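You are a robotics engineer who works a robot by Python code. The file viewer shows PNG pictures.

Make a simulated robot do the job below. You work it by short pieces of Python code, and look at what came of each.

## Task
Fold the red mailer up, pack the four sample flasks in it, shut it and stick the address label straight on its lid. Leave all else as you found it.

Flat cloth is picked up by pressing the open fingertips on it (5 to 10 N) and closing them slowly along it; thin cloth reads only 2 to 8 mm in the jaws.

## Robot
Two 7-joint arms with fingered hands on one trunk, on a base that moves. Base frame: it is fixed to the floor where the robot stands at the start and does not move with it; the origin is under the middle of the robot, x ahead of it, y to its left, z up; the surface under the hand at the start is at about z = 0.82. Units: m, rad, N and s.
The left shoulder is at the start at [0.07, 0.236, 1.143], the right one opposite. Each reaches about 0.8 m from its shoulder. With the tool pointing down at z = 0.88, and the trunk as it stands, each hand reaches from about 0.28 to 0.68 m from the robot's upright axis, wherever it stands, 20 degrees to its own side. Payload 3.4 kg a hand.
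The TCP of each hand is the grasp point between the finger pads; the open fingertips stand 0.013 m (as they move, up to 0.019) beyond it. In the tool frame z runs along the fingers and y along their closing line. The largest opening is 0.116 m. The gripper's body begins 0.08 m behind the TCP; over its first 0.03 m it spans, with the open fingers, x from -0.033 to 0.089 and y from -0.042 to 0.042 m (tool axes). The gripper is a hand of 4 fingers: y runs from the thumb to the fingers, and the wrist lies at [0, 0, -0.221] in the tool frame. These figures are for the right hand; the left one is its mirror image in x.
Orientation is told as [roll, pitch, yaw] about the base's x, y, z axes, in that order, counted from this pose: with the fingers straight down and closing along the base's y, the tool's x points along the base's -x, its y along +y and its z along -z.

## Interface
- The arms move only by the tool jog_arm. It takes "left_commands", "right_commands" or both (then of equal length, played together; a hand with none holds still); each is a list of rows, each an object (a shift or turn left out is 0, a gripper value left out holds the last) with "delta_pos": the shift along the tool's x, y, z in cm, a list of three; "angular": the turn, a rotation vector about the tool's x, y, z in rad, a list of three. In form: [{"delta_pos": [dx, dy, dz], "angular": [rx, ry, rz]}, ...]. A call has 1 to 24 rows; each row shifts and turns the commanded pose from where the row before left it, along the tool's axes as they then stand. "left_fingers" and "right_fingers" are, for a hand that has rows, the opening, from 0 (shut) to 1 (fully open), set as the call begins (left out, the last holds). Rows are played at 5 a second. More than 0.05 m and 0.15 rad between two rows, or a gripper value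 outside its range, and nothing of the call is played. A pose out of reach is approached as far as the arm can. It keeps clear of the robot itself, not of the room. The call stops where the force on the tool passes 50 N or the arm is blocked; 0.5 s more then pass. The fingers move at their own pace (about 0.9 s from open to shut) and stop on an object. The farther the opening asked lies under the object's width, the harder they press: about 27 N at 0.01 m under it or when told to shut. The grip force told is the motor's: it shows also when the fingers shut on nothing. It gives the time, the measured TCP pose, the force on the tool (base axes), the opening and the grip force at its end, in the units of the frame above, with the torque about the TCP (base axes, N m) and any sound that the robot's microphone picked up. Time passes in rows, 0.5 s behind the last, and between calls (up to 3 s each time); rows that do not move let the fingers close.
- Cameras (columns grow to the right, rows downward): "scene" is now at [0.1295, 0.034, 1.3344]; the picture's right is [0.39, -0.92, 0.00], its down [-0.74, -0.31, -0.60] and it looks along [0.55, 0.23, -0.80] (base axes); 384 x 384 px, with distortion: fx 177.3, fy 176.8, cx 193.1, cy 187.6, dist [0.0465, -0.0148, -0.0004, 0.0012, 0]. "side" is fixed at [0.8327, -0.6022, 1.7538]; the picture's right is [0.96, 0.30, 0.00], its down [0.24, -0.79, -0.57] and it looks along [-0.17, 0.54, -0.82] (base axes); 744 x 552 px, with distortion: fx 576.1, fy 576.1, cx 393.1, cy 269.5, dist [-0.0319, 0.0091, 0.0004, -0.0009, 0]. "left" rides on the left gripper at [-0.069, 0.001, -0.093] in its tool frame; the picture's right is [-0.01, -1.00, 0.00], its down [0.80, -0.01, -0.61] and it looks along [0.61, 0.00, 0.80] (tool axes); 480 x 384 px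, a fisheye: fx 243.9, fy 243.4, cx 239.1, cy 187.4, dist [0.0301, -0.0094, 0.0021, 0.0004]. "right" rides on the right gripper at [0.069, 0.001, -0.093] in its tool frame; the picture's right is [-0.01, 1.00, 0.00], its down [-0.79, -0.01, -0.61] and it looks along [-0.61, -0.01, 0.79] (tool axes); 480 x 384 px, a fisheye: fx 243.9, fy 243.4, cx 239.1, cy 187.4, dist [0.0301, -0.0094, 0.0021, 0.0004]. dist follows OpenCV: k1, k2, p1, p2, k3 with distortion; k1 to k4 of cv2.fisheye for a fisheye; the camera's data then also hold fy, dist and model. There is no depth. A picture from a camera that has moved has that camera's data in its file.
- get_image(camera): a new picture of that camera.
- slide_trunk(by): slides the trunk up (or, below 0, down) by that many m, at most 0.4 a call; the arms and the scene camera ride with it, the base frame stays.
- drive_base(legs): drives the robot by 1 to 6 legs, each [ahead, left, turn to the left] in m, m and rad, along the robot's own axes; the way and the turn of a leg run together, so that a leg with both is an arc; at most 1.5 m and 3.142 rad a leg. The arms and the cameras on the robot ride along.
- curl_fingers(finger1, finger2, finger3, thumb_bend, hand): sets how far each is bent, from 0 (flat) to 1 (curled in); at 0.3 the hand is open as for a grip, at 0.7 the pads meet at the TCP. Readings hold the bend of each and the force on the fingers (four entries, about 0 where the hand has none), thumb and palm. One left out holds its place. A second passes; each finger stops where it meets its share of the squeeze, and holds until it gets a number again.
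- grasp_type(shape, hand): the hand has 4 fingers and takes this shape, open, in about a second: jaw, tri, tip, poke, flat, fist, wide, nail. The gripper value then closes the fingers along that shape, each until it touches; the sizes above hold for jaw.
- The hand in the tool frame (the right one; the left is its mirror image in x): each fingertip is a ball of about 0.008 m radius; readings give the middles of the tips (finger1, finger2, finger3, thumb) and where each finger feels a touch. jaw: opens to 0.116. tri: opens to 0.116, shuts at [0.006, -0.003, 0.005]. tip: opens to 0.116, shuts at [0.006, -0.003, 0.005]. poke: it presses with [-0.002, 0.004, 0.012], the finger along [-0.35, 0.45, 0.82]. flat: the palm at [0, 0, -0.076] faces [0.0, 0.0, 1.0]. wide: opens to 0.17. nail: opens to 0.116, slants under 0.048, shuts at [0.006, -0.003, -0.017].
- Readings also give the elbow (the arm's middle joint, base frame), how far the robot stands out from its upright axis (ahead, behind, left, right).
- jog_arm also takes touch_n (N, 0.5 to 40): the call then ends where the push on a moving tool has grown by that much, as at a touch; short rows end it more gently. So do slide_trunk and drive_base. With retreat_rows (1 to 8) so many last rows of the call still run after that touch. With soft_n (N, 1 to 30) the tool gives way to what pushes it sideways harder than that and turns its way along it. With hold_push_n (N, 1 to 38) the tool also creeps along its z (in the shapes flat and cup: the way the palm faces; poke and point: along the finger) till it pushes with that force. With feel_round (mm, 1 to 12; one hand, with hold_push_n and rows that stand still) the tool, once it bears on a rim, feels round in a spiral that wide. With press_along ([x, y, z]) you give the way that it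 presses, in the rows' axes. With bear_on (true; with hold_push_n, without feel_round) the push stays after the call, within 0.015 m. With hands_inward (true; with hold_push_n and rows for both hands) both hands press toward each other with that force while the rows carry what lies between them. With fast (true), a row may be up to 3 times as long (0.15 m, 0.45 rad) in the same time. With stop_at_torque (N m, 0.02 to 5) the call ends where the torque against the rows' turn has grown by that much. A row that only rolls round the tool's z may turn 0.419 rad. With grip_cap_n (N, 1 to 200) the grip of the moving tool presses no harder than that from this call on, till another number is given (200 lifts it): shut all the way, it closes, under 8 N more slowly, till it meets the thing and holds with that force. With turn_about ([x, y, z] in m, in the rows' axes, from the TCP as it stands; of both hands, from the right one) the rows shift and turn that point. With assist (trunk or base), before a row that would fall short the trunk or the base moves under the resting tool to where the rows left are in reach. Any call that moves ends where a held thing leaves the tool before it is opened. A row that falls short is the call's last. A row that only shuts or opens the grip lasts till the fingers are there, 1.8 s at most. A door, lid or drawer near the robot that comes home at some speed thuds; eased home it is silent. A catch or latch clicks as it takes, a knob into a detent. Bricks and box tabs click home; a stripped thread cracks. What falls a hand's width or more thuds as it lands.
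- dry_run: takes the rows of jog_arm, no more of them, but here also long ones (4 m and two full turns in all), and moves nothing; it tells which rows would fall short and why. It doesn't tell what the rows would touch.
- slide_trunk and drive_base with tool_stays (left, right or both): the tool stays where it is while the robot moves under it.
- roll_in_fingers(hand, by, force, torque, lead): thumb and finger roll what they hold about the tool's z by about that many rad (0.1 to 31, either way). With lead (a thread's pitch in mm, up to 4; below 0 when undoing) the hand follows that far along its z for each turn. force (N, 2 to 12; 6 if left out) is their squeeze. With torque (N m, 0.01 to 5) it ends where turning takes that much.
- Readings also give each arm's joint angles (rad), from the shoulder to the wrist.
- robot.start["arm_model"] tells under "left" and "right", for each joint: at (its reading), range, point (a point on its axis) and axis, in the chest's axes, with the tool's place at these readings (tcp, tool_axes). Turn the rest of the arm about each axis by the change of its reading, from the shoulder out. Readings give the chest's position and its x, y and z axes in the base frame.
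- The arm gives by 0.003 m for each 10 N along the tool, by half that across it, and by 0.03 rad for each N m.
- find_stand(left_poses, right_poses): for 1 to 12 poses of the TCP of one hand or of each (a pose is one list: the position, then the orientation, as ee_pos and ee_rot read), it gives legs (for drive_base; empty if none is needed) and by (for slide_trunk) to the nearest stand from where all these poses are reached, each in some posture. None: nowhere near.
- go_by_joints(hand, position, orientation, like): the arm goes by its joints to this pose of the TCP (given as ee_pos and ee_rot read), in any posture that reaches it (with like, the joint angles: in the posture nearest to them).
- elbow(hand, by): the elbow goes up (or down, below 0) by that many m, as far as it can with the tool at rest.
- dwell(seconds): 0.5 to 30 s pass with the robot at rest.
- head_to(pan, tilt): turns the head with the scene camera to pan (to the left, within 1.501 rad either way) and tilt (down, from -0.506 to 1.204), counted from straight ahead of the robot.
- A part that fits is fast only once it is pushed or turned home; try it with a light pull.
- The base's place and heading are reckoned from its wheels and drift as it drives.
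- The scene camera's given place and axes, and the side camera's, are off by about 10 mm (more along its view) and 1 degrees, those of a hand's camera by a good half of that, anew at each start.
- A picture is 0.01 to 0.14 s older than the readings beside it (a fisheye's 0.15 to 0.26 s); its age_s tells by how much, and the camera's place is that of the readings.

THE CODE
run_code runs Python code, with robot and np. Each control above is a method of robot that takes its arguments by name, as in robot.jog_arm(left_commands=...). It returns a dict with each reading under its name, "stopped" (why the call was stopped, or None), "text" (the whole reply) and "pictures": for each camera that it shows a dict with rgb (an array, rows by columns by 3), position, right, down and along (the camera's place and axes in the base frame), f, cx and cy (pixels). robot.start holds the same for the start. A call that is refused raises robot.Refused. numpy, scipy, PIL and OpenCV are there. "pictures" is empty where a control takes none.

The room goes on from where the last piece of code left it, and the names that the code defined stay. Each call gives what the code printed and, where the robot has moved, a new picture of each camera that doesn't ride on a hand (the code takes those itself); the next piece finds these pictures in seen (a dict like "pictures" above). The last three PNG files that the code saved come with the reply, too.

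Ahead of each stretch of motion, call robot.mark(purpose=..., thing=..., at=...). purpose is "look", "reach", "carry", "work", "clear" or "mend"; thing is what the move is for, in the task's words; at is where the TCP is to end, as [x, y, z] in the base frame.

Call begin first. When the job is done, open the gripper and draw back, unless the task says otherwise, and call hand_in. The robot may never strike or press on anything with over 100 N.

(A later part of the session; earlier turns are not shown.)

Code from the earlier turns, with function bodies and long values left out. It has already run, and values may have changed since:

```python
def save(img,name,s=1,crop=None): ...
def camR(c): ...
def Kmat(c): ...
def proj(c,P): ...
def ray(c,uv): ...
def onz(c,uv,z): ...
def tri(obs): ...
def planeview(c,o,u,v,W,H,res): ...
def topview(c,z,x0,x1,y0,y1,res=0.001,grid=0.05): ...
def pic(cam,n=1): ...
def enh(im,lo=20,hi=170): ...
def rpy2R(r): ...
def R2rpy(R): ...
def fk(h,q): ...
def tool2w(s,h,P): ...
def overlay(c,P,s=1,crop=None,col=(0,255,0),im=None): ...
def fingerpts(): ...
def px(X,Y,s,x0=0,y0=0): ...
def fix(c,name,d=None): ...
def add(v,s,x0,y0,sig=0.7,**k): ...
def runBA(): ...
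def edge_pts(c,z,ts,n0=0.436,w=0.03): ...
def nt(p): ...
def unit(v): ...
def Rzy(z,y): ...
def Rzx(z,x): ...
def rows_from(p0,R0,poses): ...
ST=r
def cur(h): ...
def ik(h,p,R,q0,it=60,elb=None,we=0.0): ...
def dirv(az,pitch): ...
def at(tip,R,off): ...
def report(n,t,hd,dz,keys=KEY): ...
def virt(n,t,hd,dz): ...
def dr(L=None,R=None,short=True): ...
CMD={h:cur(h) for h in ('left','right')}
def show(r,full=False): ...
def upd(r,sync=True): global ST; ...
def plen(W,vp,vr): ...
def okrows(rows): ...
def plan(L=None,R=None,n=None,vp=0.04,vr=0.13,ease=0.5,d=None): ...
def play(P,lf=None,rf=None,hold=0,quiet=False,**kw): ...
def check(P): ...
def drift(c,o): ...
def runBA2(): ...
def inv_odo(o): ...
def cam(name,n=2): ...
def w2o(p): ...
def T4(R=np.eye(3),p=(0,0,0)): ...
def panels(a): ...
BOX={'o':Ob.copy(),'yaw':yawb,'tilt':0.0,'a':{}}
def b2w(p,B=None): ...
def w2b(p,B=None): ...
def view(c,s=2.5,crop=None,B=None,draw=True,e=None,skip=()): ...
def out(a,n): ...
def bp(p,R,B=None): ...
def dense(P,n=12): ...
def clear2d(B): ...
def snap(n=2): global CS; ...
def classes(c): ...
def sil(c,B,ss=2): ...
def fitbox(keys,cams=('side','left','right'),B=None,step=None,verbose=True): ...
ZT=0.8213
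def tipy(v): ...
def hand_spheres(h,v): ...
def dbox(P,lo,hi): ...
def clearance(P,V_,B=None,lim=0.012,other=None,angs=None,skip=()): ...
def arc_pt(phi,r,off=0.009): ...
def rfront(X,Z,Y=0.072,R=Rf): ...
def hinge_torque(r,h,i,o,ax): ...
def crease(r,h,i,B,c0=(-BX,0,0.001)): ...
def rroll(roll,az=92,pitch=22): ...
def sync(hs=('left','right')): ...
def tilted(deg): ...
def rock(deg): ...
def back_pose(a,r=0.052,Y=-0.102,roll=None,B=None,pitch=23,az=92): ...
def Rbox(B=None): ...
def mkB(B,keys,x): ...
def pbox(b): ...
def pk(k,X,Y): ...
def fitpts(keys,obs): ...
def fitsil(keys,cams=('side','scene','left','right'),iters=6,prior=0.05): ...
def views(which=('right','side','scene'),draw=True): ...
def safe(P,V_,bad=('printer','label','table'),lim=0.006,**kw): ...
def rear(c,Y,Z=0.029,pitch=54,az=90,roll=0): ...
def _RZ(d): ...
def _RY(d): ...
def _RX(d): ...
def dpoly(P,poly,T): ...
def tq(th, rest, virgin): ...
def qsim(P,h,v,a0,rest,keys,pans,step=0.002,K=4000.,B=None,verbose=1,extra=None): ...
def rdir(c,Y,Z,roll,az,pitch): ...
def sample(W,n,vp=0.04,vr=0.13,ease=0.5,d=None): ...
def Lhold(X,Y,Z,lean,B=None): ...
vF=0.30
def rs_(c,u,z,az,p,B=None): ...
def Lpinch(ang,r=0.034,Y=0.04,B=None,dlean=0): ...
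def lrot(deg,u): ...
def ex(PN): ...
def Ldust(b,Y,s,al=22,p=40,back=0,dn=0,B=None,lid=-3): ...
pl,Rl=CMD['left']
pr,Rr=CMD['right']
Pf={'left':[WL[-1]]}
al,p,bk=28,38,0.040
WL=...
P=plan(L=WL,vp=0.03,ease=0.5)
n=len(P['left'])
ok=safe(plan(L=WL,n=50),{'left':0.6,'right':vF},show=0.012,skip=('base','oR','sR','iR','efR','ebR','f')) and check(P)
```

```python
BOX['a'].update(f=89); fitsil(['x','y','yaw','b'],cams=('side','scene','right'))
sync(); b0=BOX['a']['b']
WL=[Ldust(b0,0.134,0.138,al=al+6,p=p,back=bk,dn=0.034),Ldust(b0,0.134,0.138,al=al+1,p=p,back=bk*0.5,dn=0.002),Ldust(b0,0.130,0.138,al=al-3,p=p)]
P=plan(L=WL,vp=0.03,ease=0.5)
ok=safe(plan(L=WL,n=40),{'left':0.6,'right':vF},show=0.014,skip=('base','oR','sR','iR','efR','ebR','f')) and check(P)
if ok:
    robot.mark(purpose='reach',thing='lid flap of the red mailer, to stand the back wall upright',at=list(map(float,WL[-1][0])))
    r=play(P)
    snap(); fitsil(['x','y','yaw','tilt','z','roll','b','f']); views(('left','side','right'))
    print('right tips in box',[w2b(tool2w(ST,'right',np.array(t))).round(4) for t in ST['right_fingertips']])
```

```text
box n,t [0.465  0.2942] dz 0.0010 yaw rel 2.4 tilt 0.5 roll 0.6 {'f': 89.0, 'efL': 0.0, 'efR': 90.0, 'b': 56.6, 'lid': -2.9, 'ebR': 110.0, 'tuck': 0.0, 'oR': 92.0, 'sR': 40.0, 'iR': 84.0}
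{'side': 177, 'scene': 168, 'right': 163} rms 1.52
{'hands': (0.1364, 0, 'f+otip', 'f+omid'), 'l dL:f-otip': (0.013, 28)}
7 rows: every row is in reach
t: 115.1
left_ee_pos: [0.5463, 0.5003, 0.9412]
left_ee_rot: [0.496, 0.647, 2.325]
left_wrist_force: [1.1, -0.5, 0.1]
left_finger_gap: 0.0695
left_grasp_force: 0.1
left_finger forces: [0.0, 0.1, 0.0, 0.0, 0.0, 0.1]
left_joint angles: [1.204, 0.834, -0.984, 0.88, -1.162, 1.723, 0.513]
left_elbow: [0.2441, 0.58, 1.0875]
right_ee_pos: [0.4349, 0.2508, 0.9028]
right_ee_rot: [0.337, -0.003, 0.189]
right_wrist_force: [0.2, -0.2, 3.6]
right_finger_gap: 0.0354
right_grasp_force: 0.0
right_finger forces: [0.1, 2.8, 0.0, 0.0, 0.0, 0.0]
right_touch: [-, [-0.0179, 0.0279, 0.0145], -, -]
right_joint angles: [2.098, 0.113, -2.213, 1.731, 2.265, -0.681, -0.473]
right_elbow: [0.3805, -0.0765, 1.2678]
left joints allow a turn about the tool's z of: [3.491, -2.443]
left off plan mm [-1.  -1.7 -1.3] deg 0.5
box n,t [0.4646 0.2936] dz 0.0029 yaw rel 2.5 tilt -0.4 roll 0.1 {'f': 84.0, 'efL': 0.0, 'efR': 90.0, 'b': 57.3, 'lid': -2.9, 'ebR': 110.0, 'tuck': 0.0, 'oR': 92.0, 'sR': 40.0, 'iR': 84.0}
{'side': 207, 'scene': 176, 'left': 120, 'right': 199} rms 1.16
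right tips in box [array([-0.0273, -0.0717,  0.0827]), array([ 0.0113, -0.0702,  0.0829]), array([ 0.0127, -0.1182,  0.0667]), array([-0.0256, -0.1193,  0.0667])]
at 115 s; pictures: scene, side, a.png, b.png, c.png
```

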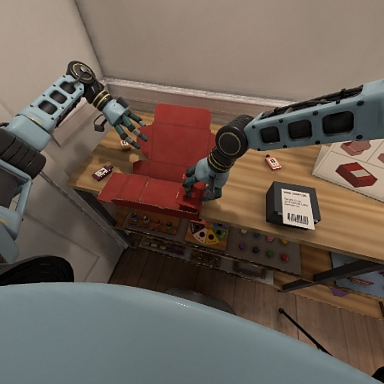

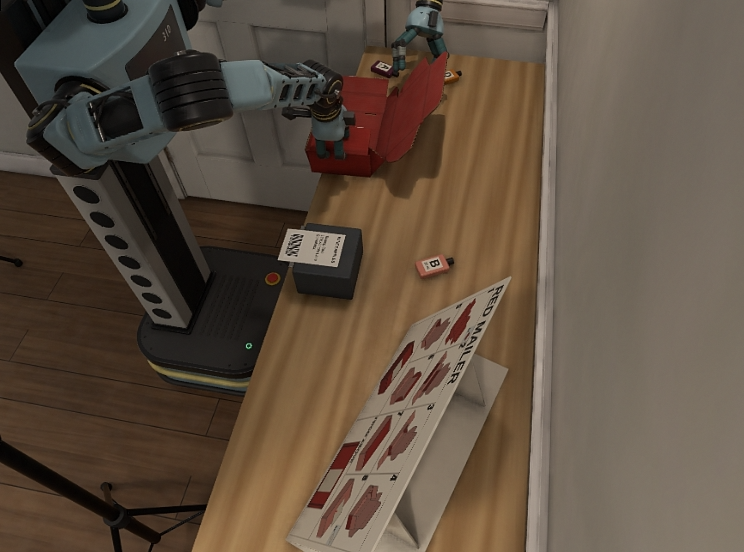

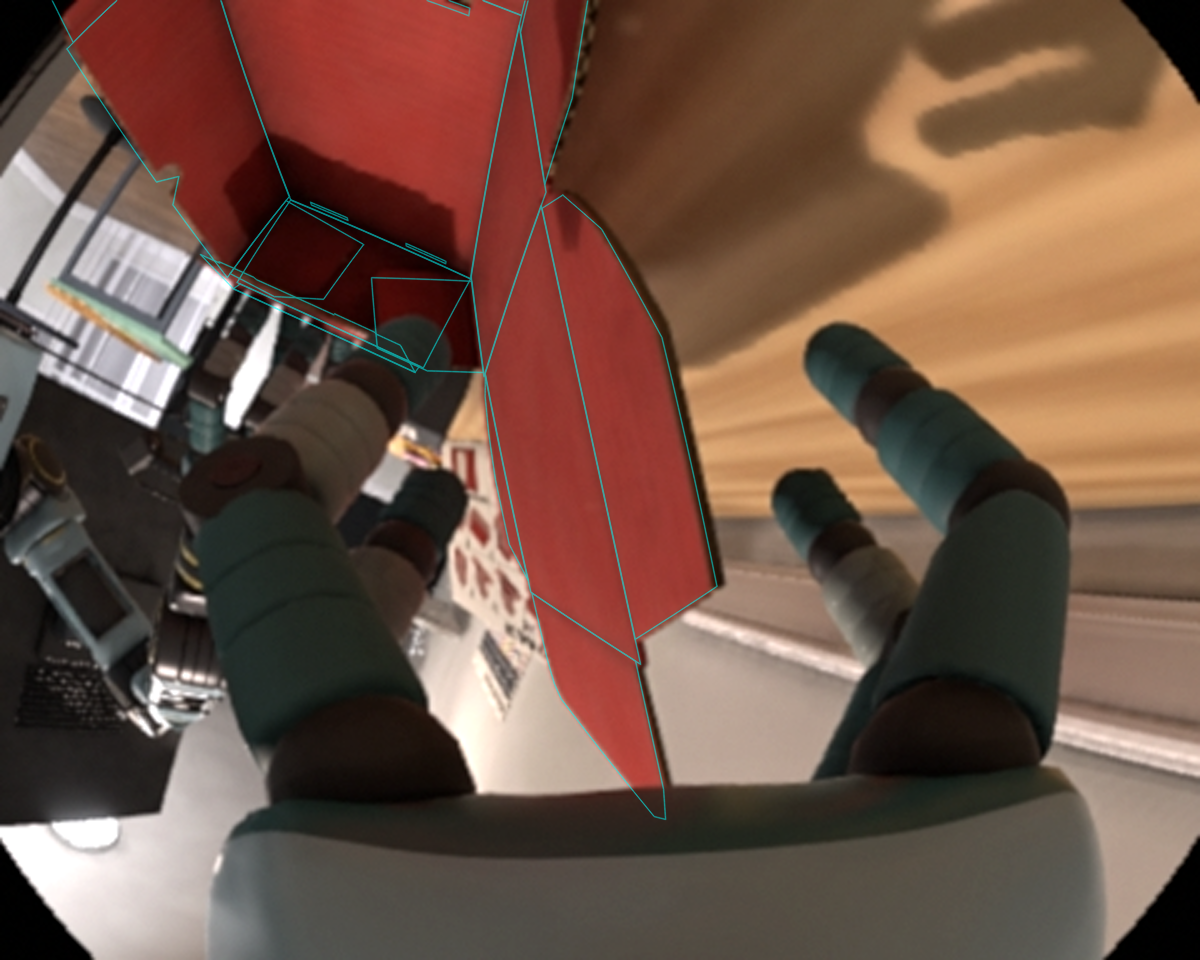

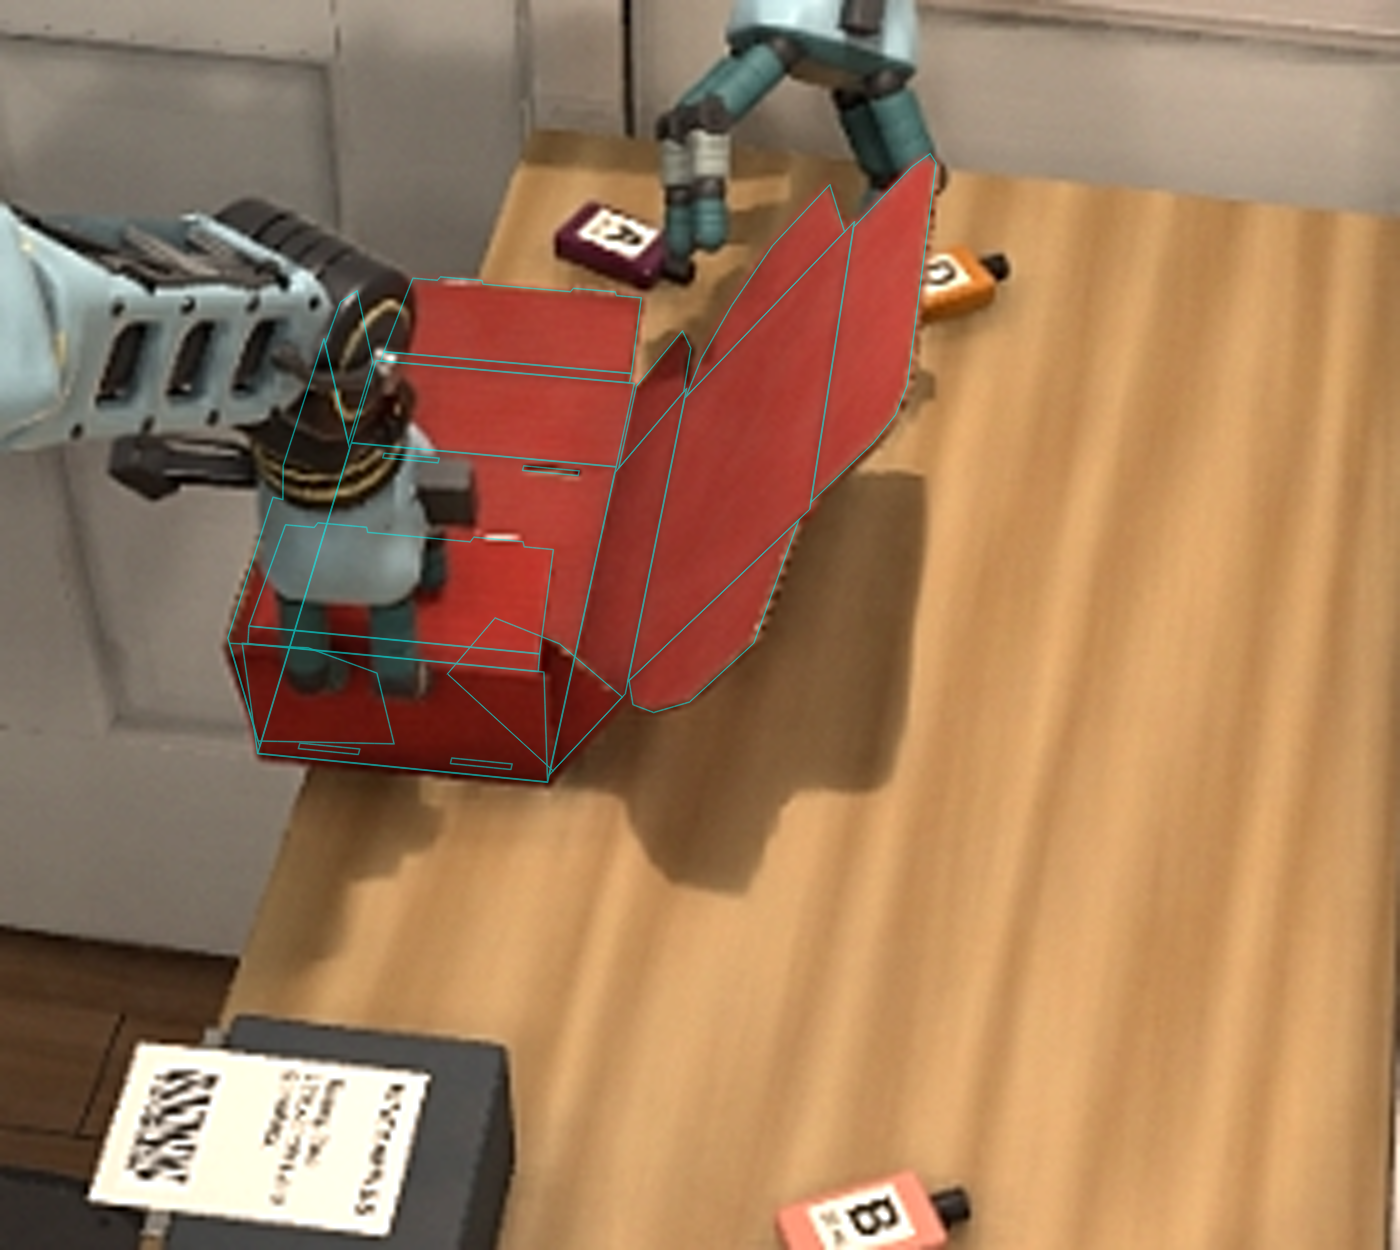

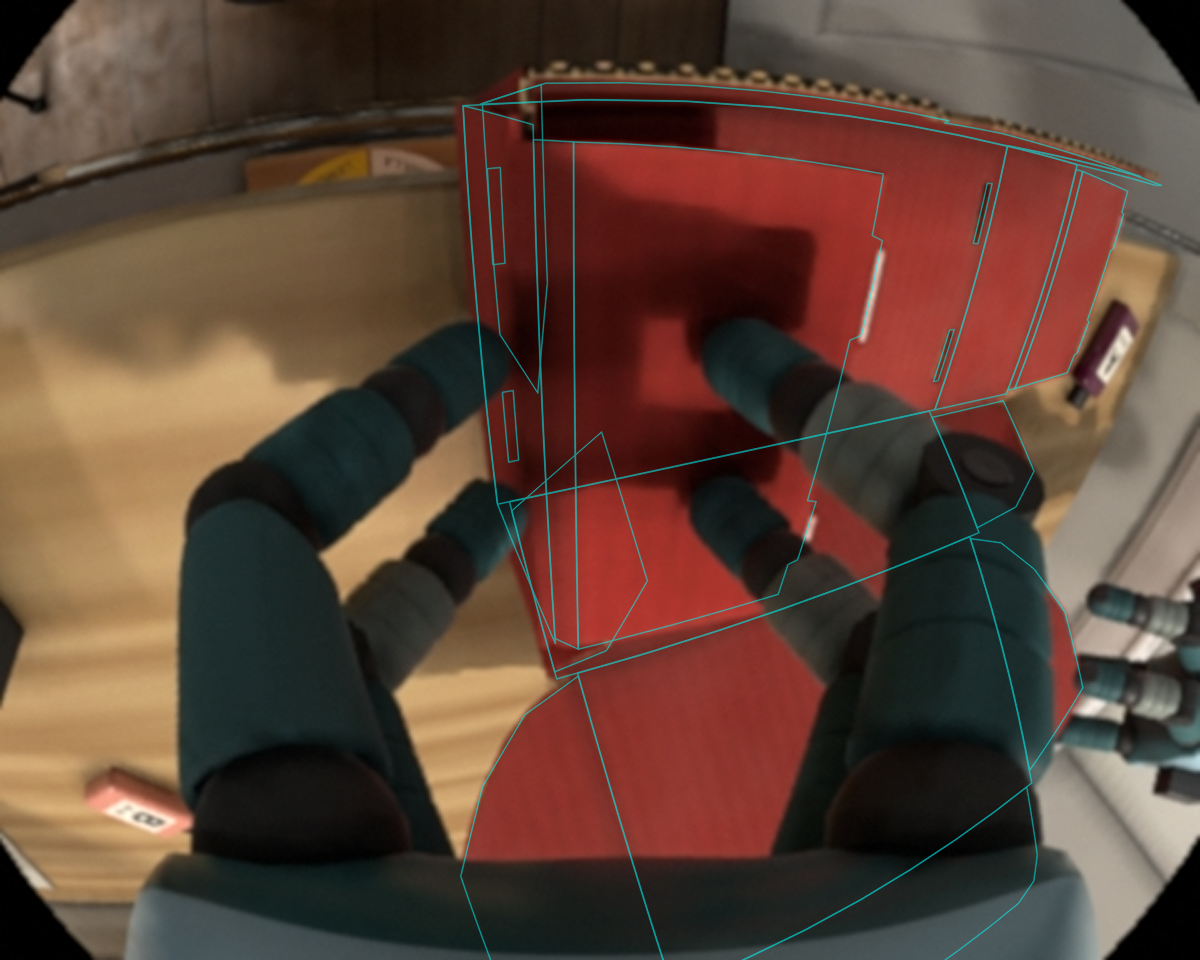

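```python
sync()
robot.mark(purpose='reach',thing='lid flap of the red mailer',at=list(map(float,CMD['left'][0])))
r=upd(robot.jog_arm(left_commands=[{'delta_pos':[0,0,0]}],left_fingers=0.0,grip_cap_n=14)); show(r)
sync(('left',))
def lidT(b,lid,B=None):
    T=panels(dict(BOX['a'],b=b,lid=lid))['lid'][1]; return T4(Rbox(B),(B or BOX)['o'])@T
T0=lidT(BOX['a']['b'],BOX['a']['lid']); H0=np.linalg.inv(T0)@T4(CMD['left'][1],CMD['left'][0])
def Lat(b,lid,B=None): H=lidT(b,lid,B)@H0; return H[:3,3],H[:3,:3]
WL=[Lat(b0+(91-b0)*u,-3+8*u) for u in (0.25,0.5,0.75,1)]
P=plan(L=WL,vp=0.016,vr=0.08,ease=0.6)
ok=safe(P,{'left':0.02,'right':vF},show=0.014,skip=('base','oR','sR','iR','efR','ebR','f','dL'),angs=[dict(b=b0+(91-b0)*(i+1)/len(P['left'])) for i in range(len(P['left']))]) and check(P)
safe({'right':[CMD['right']]},{'left':0.02,'right':vF},show=0.03,skip=('base','oR','sR','iR','efR','ebR','f'),angs=[dict(b=91,lid=5)])
print(ok)
```

```text
t: 118.2
left_ee_pos: [0.546, 0.5002, 0.9412]
left_ee_rot: [0.496, 0.647, 2.325]
left_wrist_force: [-1.1, 0.1, -0.5]
left_mean force: [0.03, 0.12, 0.19]
left_finger_gap: 0.0
left_grasp_force: 13.7
left_finger forces: [12.2, 9.0, 9.9, 0.0, 11.0, 0.0]
left_touch: [[-0.0187, 0.0031, 0.0073], [0.0195, 0.0024, 0.0058], [0.0191, -0.001, 0.0034], [-0.019, -0.0011, 0.0035]]
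left_joint angles: [1.204, 0.836, -0.984, 0.88, -1.162, 1.723, 0.513]
left_elbow: [0.2441, 0.58, 1.0875]
right_ee_pos: [0.4349, 0.2508, 0.903]
right_ee_rot: [0.337, -0.002, 0.19]
right_wrist_force: [0.5, 0.0, 3.6]
right_mean force: [-0.17, -0.62, 2.67]
right_finger_gap: 0.0349
right_grasp_force: 0.1
right_finger forces: [3.0, 0.0, 0.0, 0.0, 0.1, 0.0]
right_touch: [[0.0183, 0.0286, 0.0143], -, -, -]
right_joint angles: [2.096, 0.115, -2.211, 1.73, 2.267, -0.684, -0.475]
right_elbow: [0.3805, -0.0765, 1.2678]
left joints allow a turn about the tool's z of: [3.491, -2.443]
{'l lid:f+otip': (0.0093, 1), 'hands': (0.1583, 9, 'f+otip', 'f+omid'), 'l lid:f-otip': (0.0124, 4)}
10 rows: every row is in reach
{'r lid:palm': (0.0266, 0), 'r lid:lug': (0.0245, 0), 'r tuck:palm': (0.0275, 0), 'r tuck:lug': (0.0299, 0), 'r dR:palm': (0.0275, 0), 'r dR:lug': (0.0061, 0), 'hands': (0.1962, 0, 'f+omid', 'f+omid')}
True
at 118 s; pictures: scene, side
```

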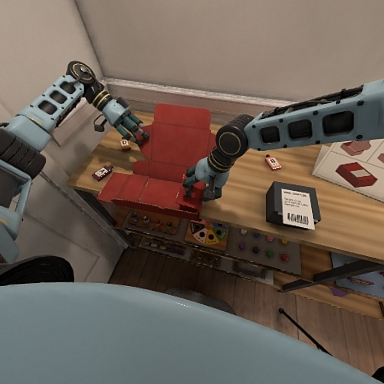

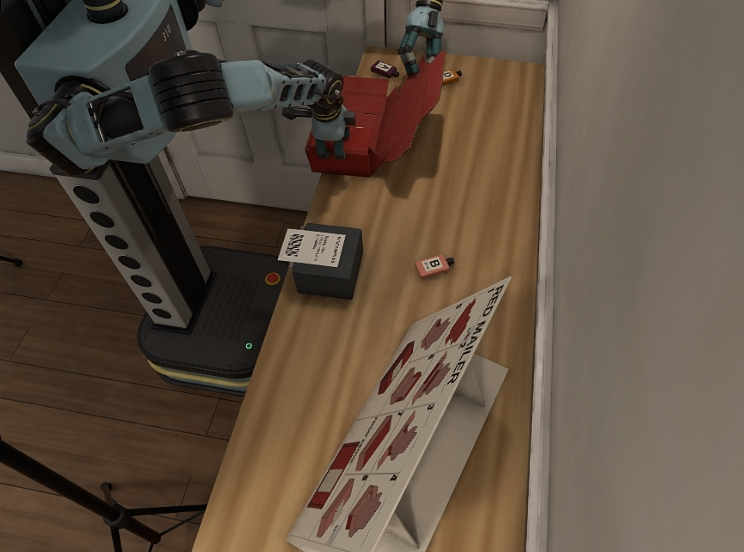

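```python
WL=[Lat(b0+(88-b0)*u,-3+7*u) for u in (0.25,0.5,0.75,1)]
P=plan(L=WL,vp=0.016,vr=0.08,ease=0.6)
if check(P):
    robot.mark(purpose='work',thing='back wall of the red mailer, stood upright',at=list(map(float,WL[-1][0])))
    r=play(P)
    snap(); BOX['a'].update(b=88,lid=4,ebR=92); fitsil(['x','y','yaw','tilt','z','roll','b','lid','f']); views(('left','side','right'))
    print('right tips in box',[w2b(tool2w(ST,'right',np.array(t))).round(4) for t in ST['right_fingertips']])
```

```text
9 rows: every row is in reach
t: 120.9
left_ee_pos: [0.4676, 0.4857, 0.9634]
left_ee_rot: [-0.369, 0.848, 1.711]
left_wrist_force: [-0.5, 0.0, -1.0]
left_finger_gap: 0.0
left_grasp_force: 13.3
left_finger forces: [15.2, 12.8, 14.0, 0.0, 13.4, 0.1]
left_touch: [[-0.0191, 0.0021, 0.0052], [0.0192, 0.003, 0.0052], [0.0189, -0.0007, 0.0042], [-0.0194, -0.002, 0.003]]
left_joint angles: [0.703, 1.611, -0.852, 1.874, -0.768, 0.881, 0.098]
left_elbow: [0.0641, 0.6432, 1.1452]
right_ee_pos: [0.4349, 0.2509, 0.9026]
right_ee_rot: [0.336, -0.004, 0.191]
right_wrist_force: [0.4, 0.5, 2.2]
right_finger_gap: 0.0349
right_grasp_force: 0.1
right_finger forces: [0.1, 2.3, 0.2, 0.1, 0.1, 0.0]
right_touch: [-, [-0.0221, 0.0279, 0.0134], -, -]
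right_joint angles: [2.096, 0.115, -2.213, 1.73, 2.265, -0.682, -0.475]
right_elbow: [0.3805, -0.0765, 1.2678]
left joints allow a turn about the tool's z of: [2.967, -2.793]
left off plan mm [-0.1 -1.5 -1. ] deg 0.3
box n,t [0.467  0.2952] dz 0.0036 yaw rel 1.2 tilt -1.1 roll 0.1 {'f': 82.9, 'efL': 0.0, 'efR': 90.0, 'b': 93.5, 'lid': 0.7, 'ebR': 92.0, 'tuck': 0.0, 'oR': 92.0, 'sR': 40.0, 'iR': 84.0}
{'side': 106, 'scene': 172, 'left': 122, 'right': 181} rms 1.17
right tips in box [array([-0.0289, -0.0748,  0.0822]), array([ 0.0094, -0.0712,  0.0825]), array([ 0.0122, -0.1193,  0.066 ]), array([-0.026 , -0.1214,  0.0655])]
at 121 s; pictures: scene, side, a.png, b.png, c.png
```

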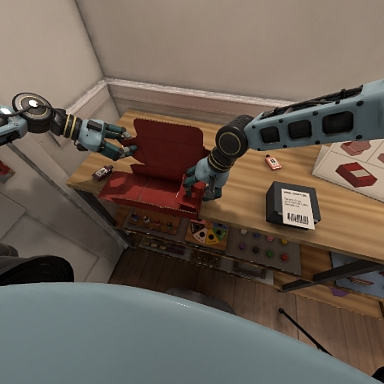

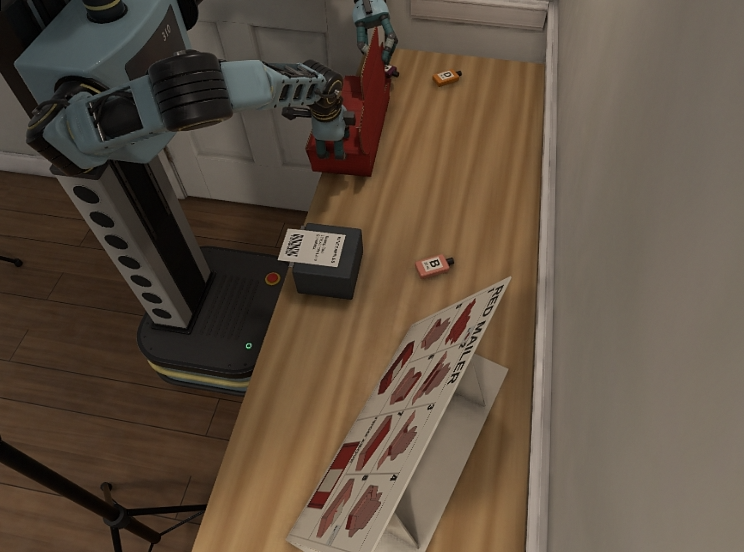

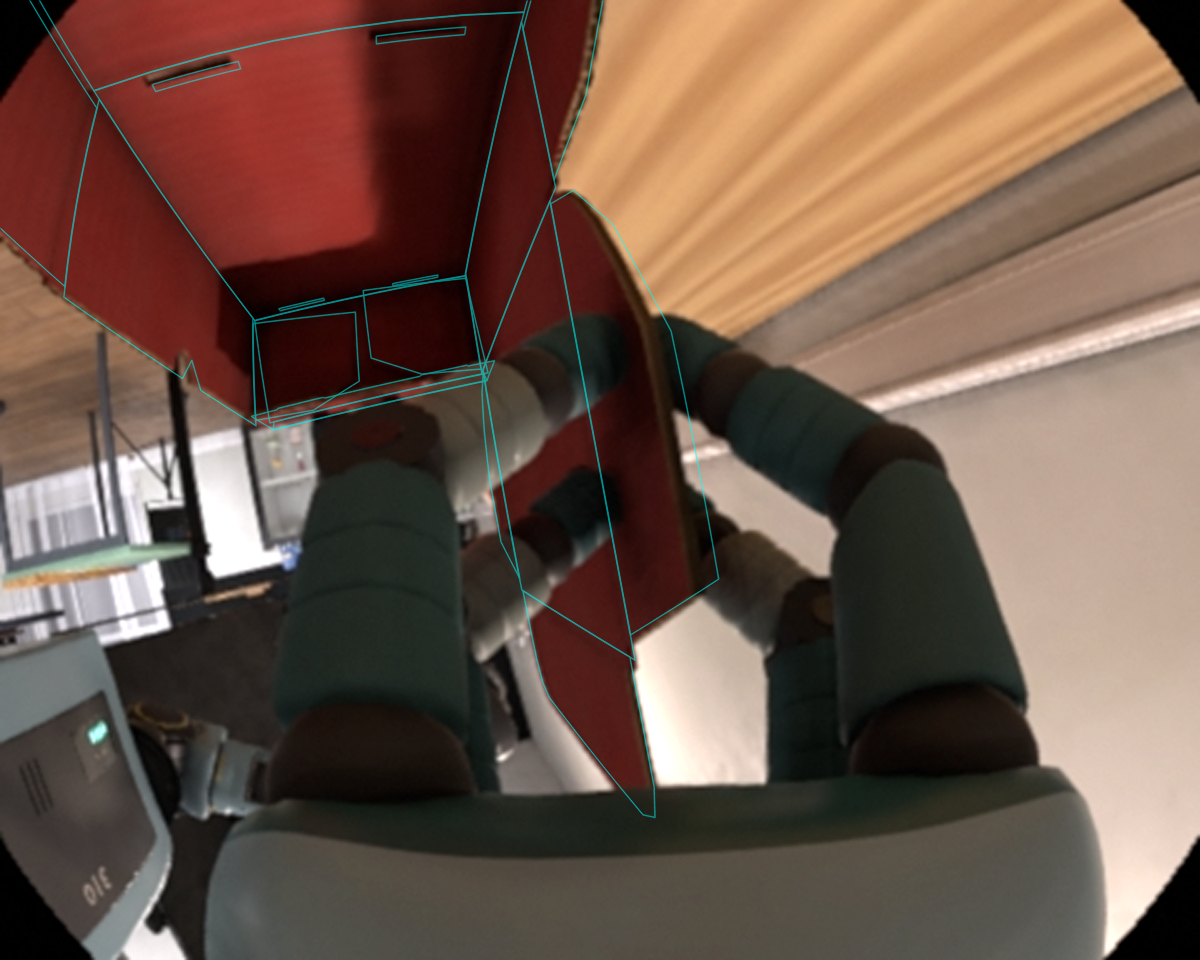

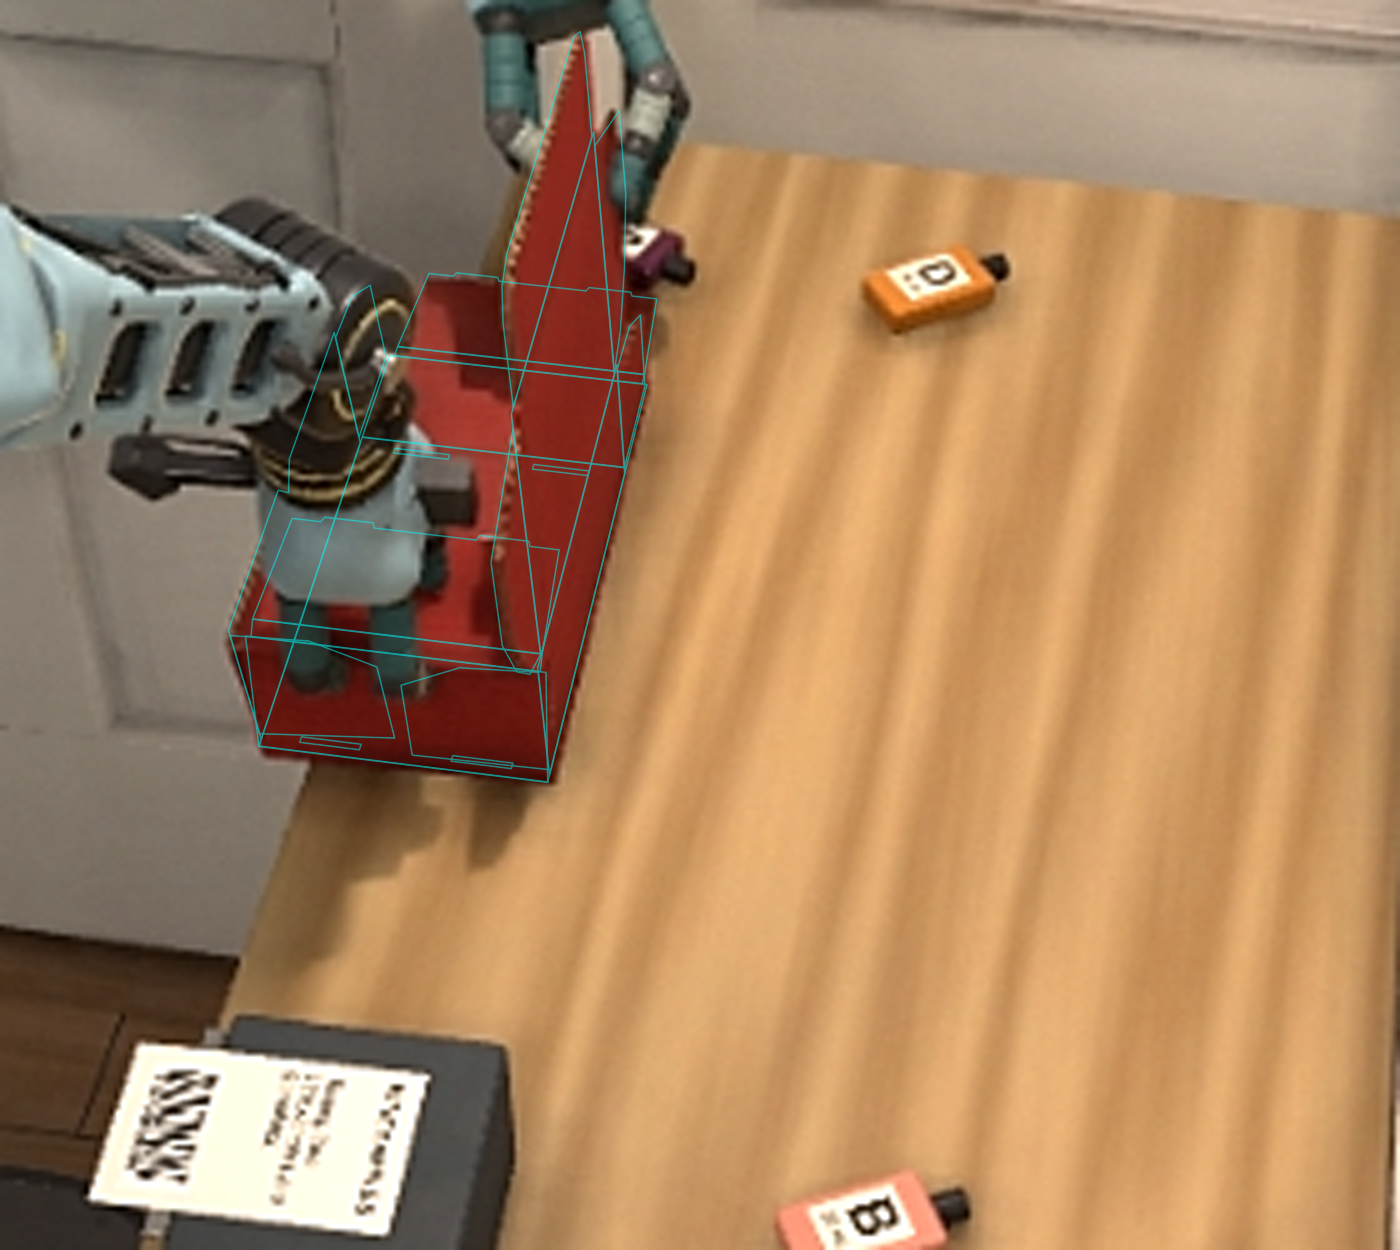

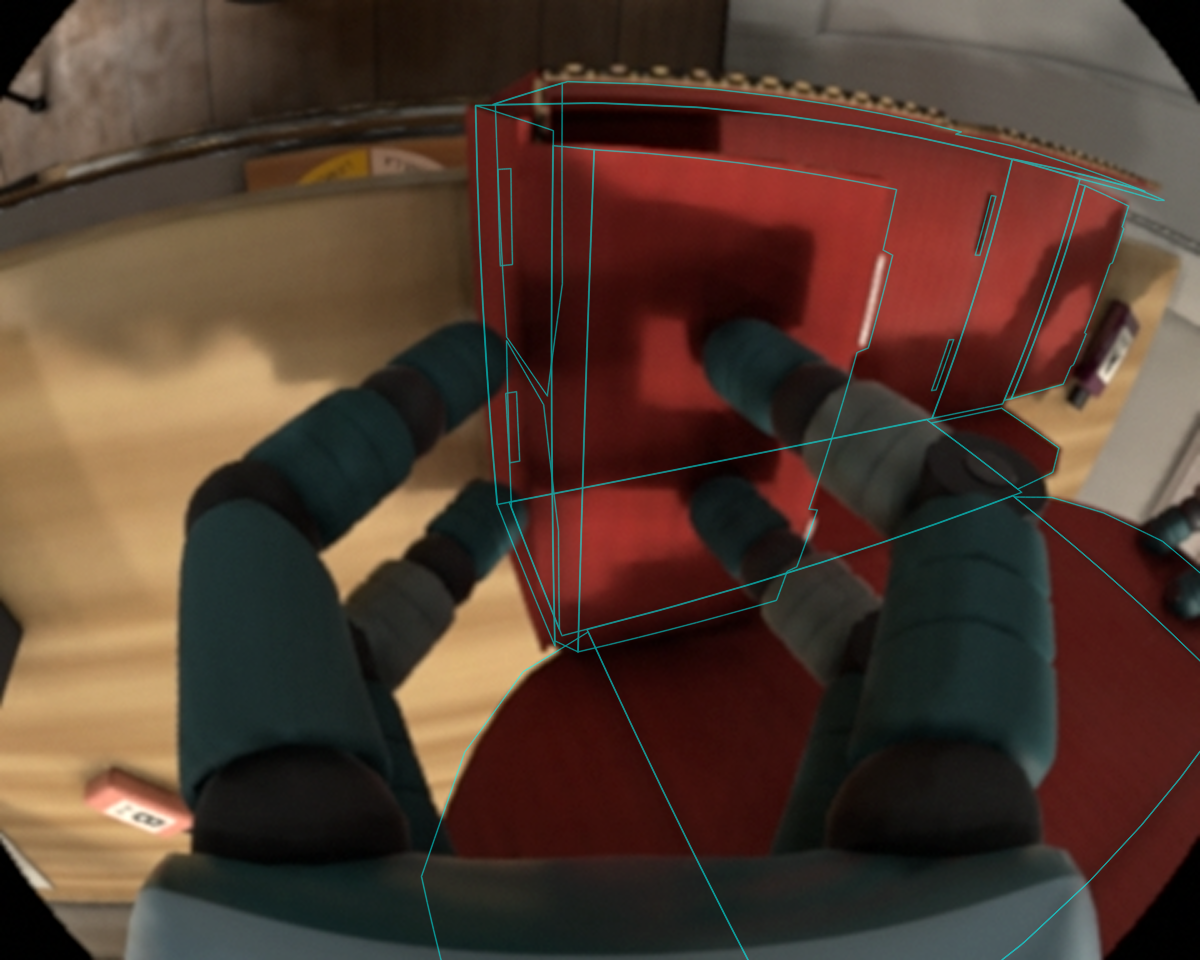

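```python
BOX['tilt']=0; BOX['roll']=0; BOX['o']=np.r_[BOX['o'][:2],ZT+0.0005]; fitsil(['x','y','yaw','b','lid','f'])
print('right tips in box',[w2b(tool2w(ST,'right',np.array(t))).round(4) for t in ST['right_fingertips']])
sync(); B3=mkB(BOX,[],[])
H0=np.linalg.inv(lidT(BOX['a']['b'],BOX['a']['lid']))@T4(CMD['left'][1],CMD['left'][0])
WB=[rs_(-0.010,0.069,0.070,90,74,B3),rs_(-0.011,0.069,0.052,90,79,B3),rs_(-0.011,0.076,0.035,90,85,B3)]
P=plan(R=WB,vp=0.011,vr=0.06,ease=0.4); n=len(P['right'])
P['left']=[Lat(BOX['a']['b']-2.0*min(1,(i+1)/2),BOX['a']['lid']) for i in range(n)]
ok=safe(P,{'left':0.02,'right':vF},B=B3,show=0.012,lim=0.005,skip=('base','oR','sR','iR','efR','ebR','dL'),angs=[dict(b=BOX['a']['b']-2)]*n) and check(P)
if ok:
    robot.mark(purpose='work',thing='inner right side wall of the red mailer',at=list(map(float,WB[-1][0])))
    r=play(P)
    snap(); BOX['a'].update(oR=80,sR=80,iR=150); fitsil(['x','y','yaw','b','lid','f']); views(('left','side','right'))
    print('right tips in box',[w2b(tool2w(ST,'right',np.array(t))).round(4) for t in ST['right_fingertips']])
```

```text
box n,t [0.4668 0.2965] dz 0.0005 yaw rel 1.0 tilt 0.0 roll 0.0 {'f': 84.2, 'efL': 0.0, 'efR': 90.0, 'b': 91.4, 'lid': 1.6, 'ebR': 92.0, 'tuck': 0.0, 'oR': 92.0, 'sR': 40.0, 'iR': 84.0}
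{'side': 114, 'scene': 164, 'left': 106, 'right': 178} rms 1.28
right tips in box [array([-0.0269, -0.0764,  0.0857]), array([ 0.0113, -0.0727,  0.0852]), array([ 0.0139, -0.1207,  0.0686]), array([-0.0243, -0.1229,  0.0689])]
{'l lid:f+otip': (0.007, 4), 'l lid:f-otip': (0.0105, 0), 'hands': (0.1565, 0, 'f+otip', 'f+omid')}
5 rows: every row is in reach
t: 122.5
left_ee_pos: [0.4717, 0.4874, 0.9644]
left_ee_rot: [-0.317, 0.845, 1.747]
left_wrist_force: [-0.5, -0.9, -0.5]
left_finger_gap: 0.0
left_grasp_force: 14.1
left_finger forces: [14.9, 12.9, 14.0, 0.1, 13.6, 0.0]
left_touch: [[-0.0183, 0.0025, 0.0064], [0.0189, 0.0016, 0.0051], [0.0189, -0.0011, 0.0045], [-0.0194, -0.0022, 0.0034]]
left_joint angles: [0.719, 1.566, -0.829, 1.838, -0.817, 0.942, 0.162]
left_elbow: [0.0733, 0.644, 1.1389]
right_ee_pos: [0.4313, 0.2494, 0.857]
right_ee_rot: [0.088, 0.001, 0.139]
right_wrist_force: [-0.2, 1.6, 2.6]
right_finger_gap: 0.0366
right_grasp_force: 0.1
right_finger forces: [0.8, 1.7, 0.1, 0.0, 0.1, 0.0]
right_touch: [[0.0176, 0.0207, 0.0072], [-0.0187, 0.0198, 0.0065], -, -]
right_joint angles: [2.054, -0.108, -2.262, 1.585, 2.213, -0.831, -0.304]
right_elbow: [0.3761, -0.0171, 1.2525]
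left joints allow a turn about the tool's z of: [3.142, -2.793]
right joints allow a turn about the tool's z of: [1.745, -2.793]
right off plan mm [ 0.4  1.1 -2.6] deg 0.1
left off plan mm [-0.8  1.   0.8] deg 0.4
box n,t [0.4671 0.2966] dz 0.0005 yaw rel 1.1 tilt 0.0 roll 0.0 {'f': 84.5, 'efL': 0.0, 'efR': 90.0, 'b': 89.2, 'lid': 1.8, 'ebR': 92.0, 'tuck': 0.0, 'oR': 80.0, 'sR': 80.0, 'iR': 150.0}
{'side': 119, 'scene': 154, 'left': 108, 'right': 69} rms 1.29
right tips in box [array([-0.0292, -0.0739,  0.0336]), array([ 0.0084, -0.0744,  0.0338]), array([ 0.0085, -0.1251,  0.0287]), array([-0.0298, -0.1251,  0.0292])]
at 123 s; pictures: scene, side, a.png, b.png, c.png
```

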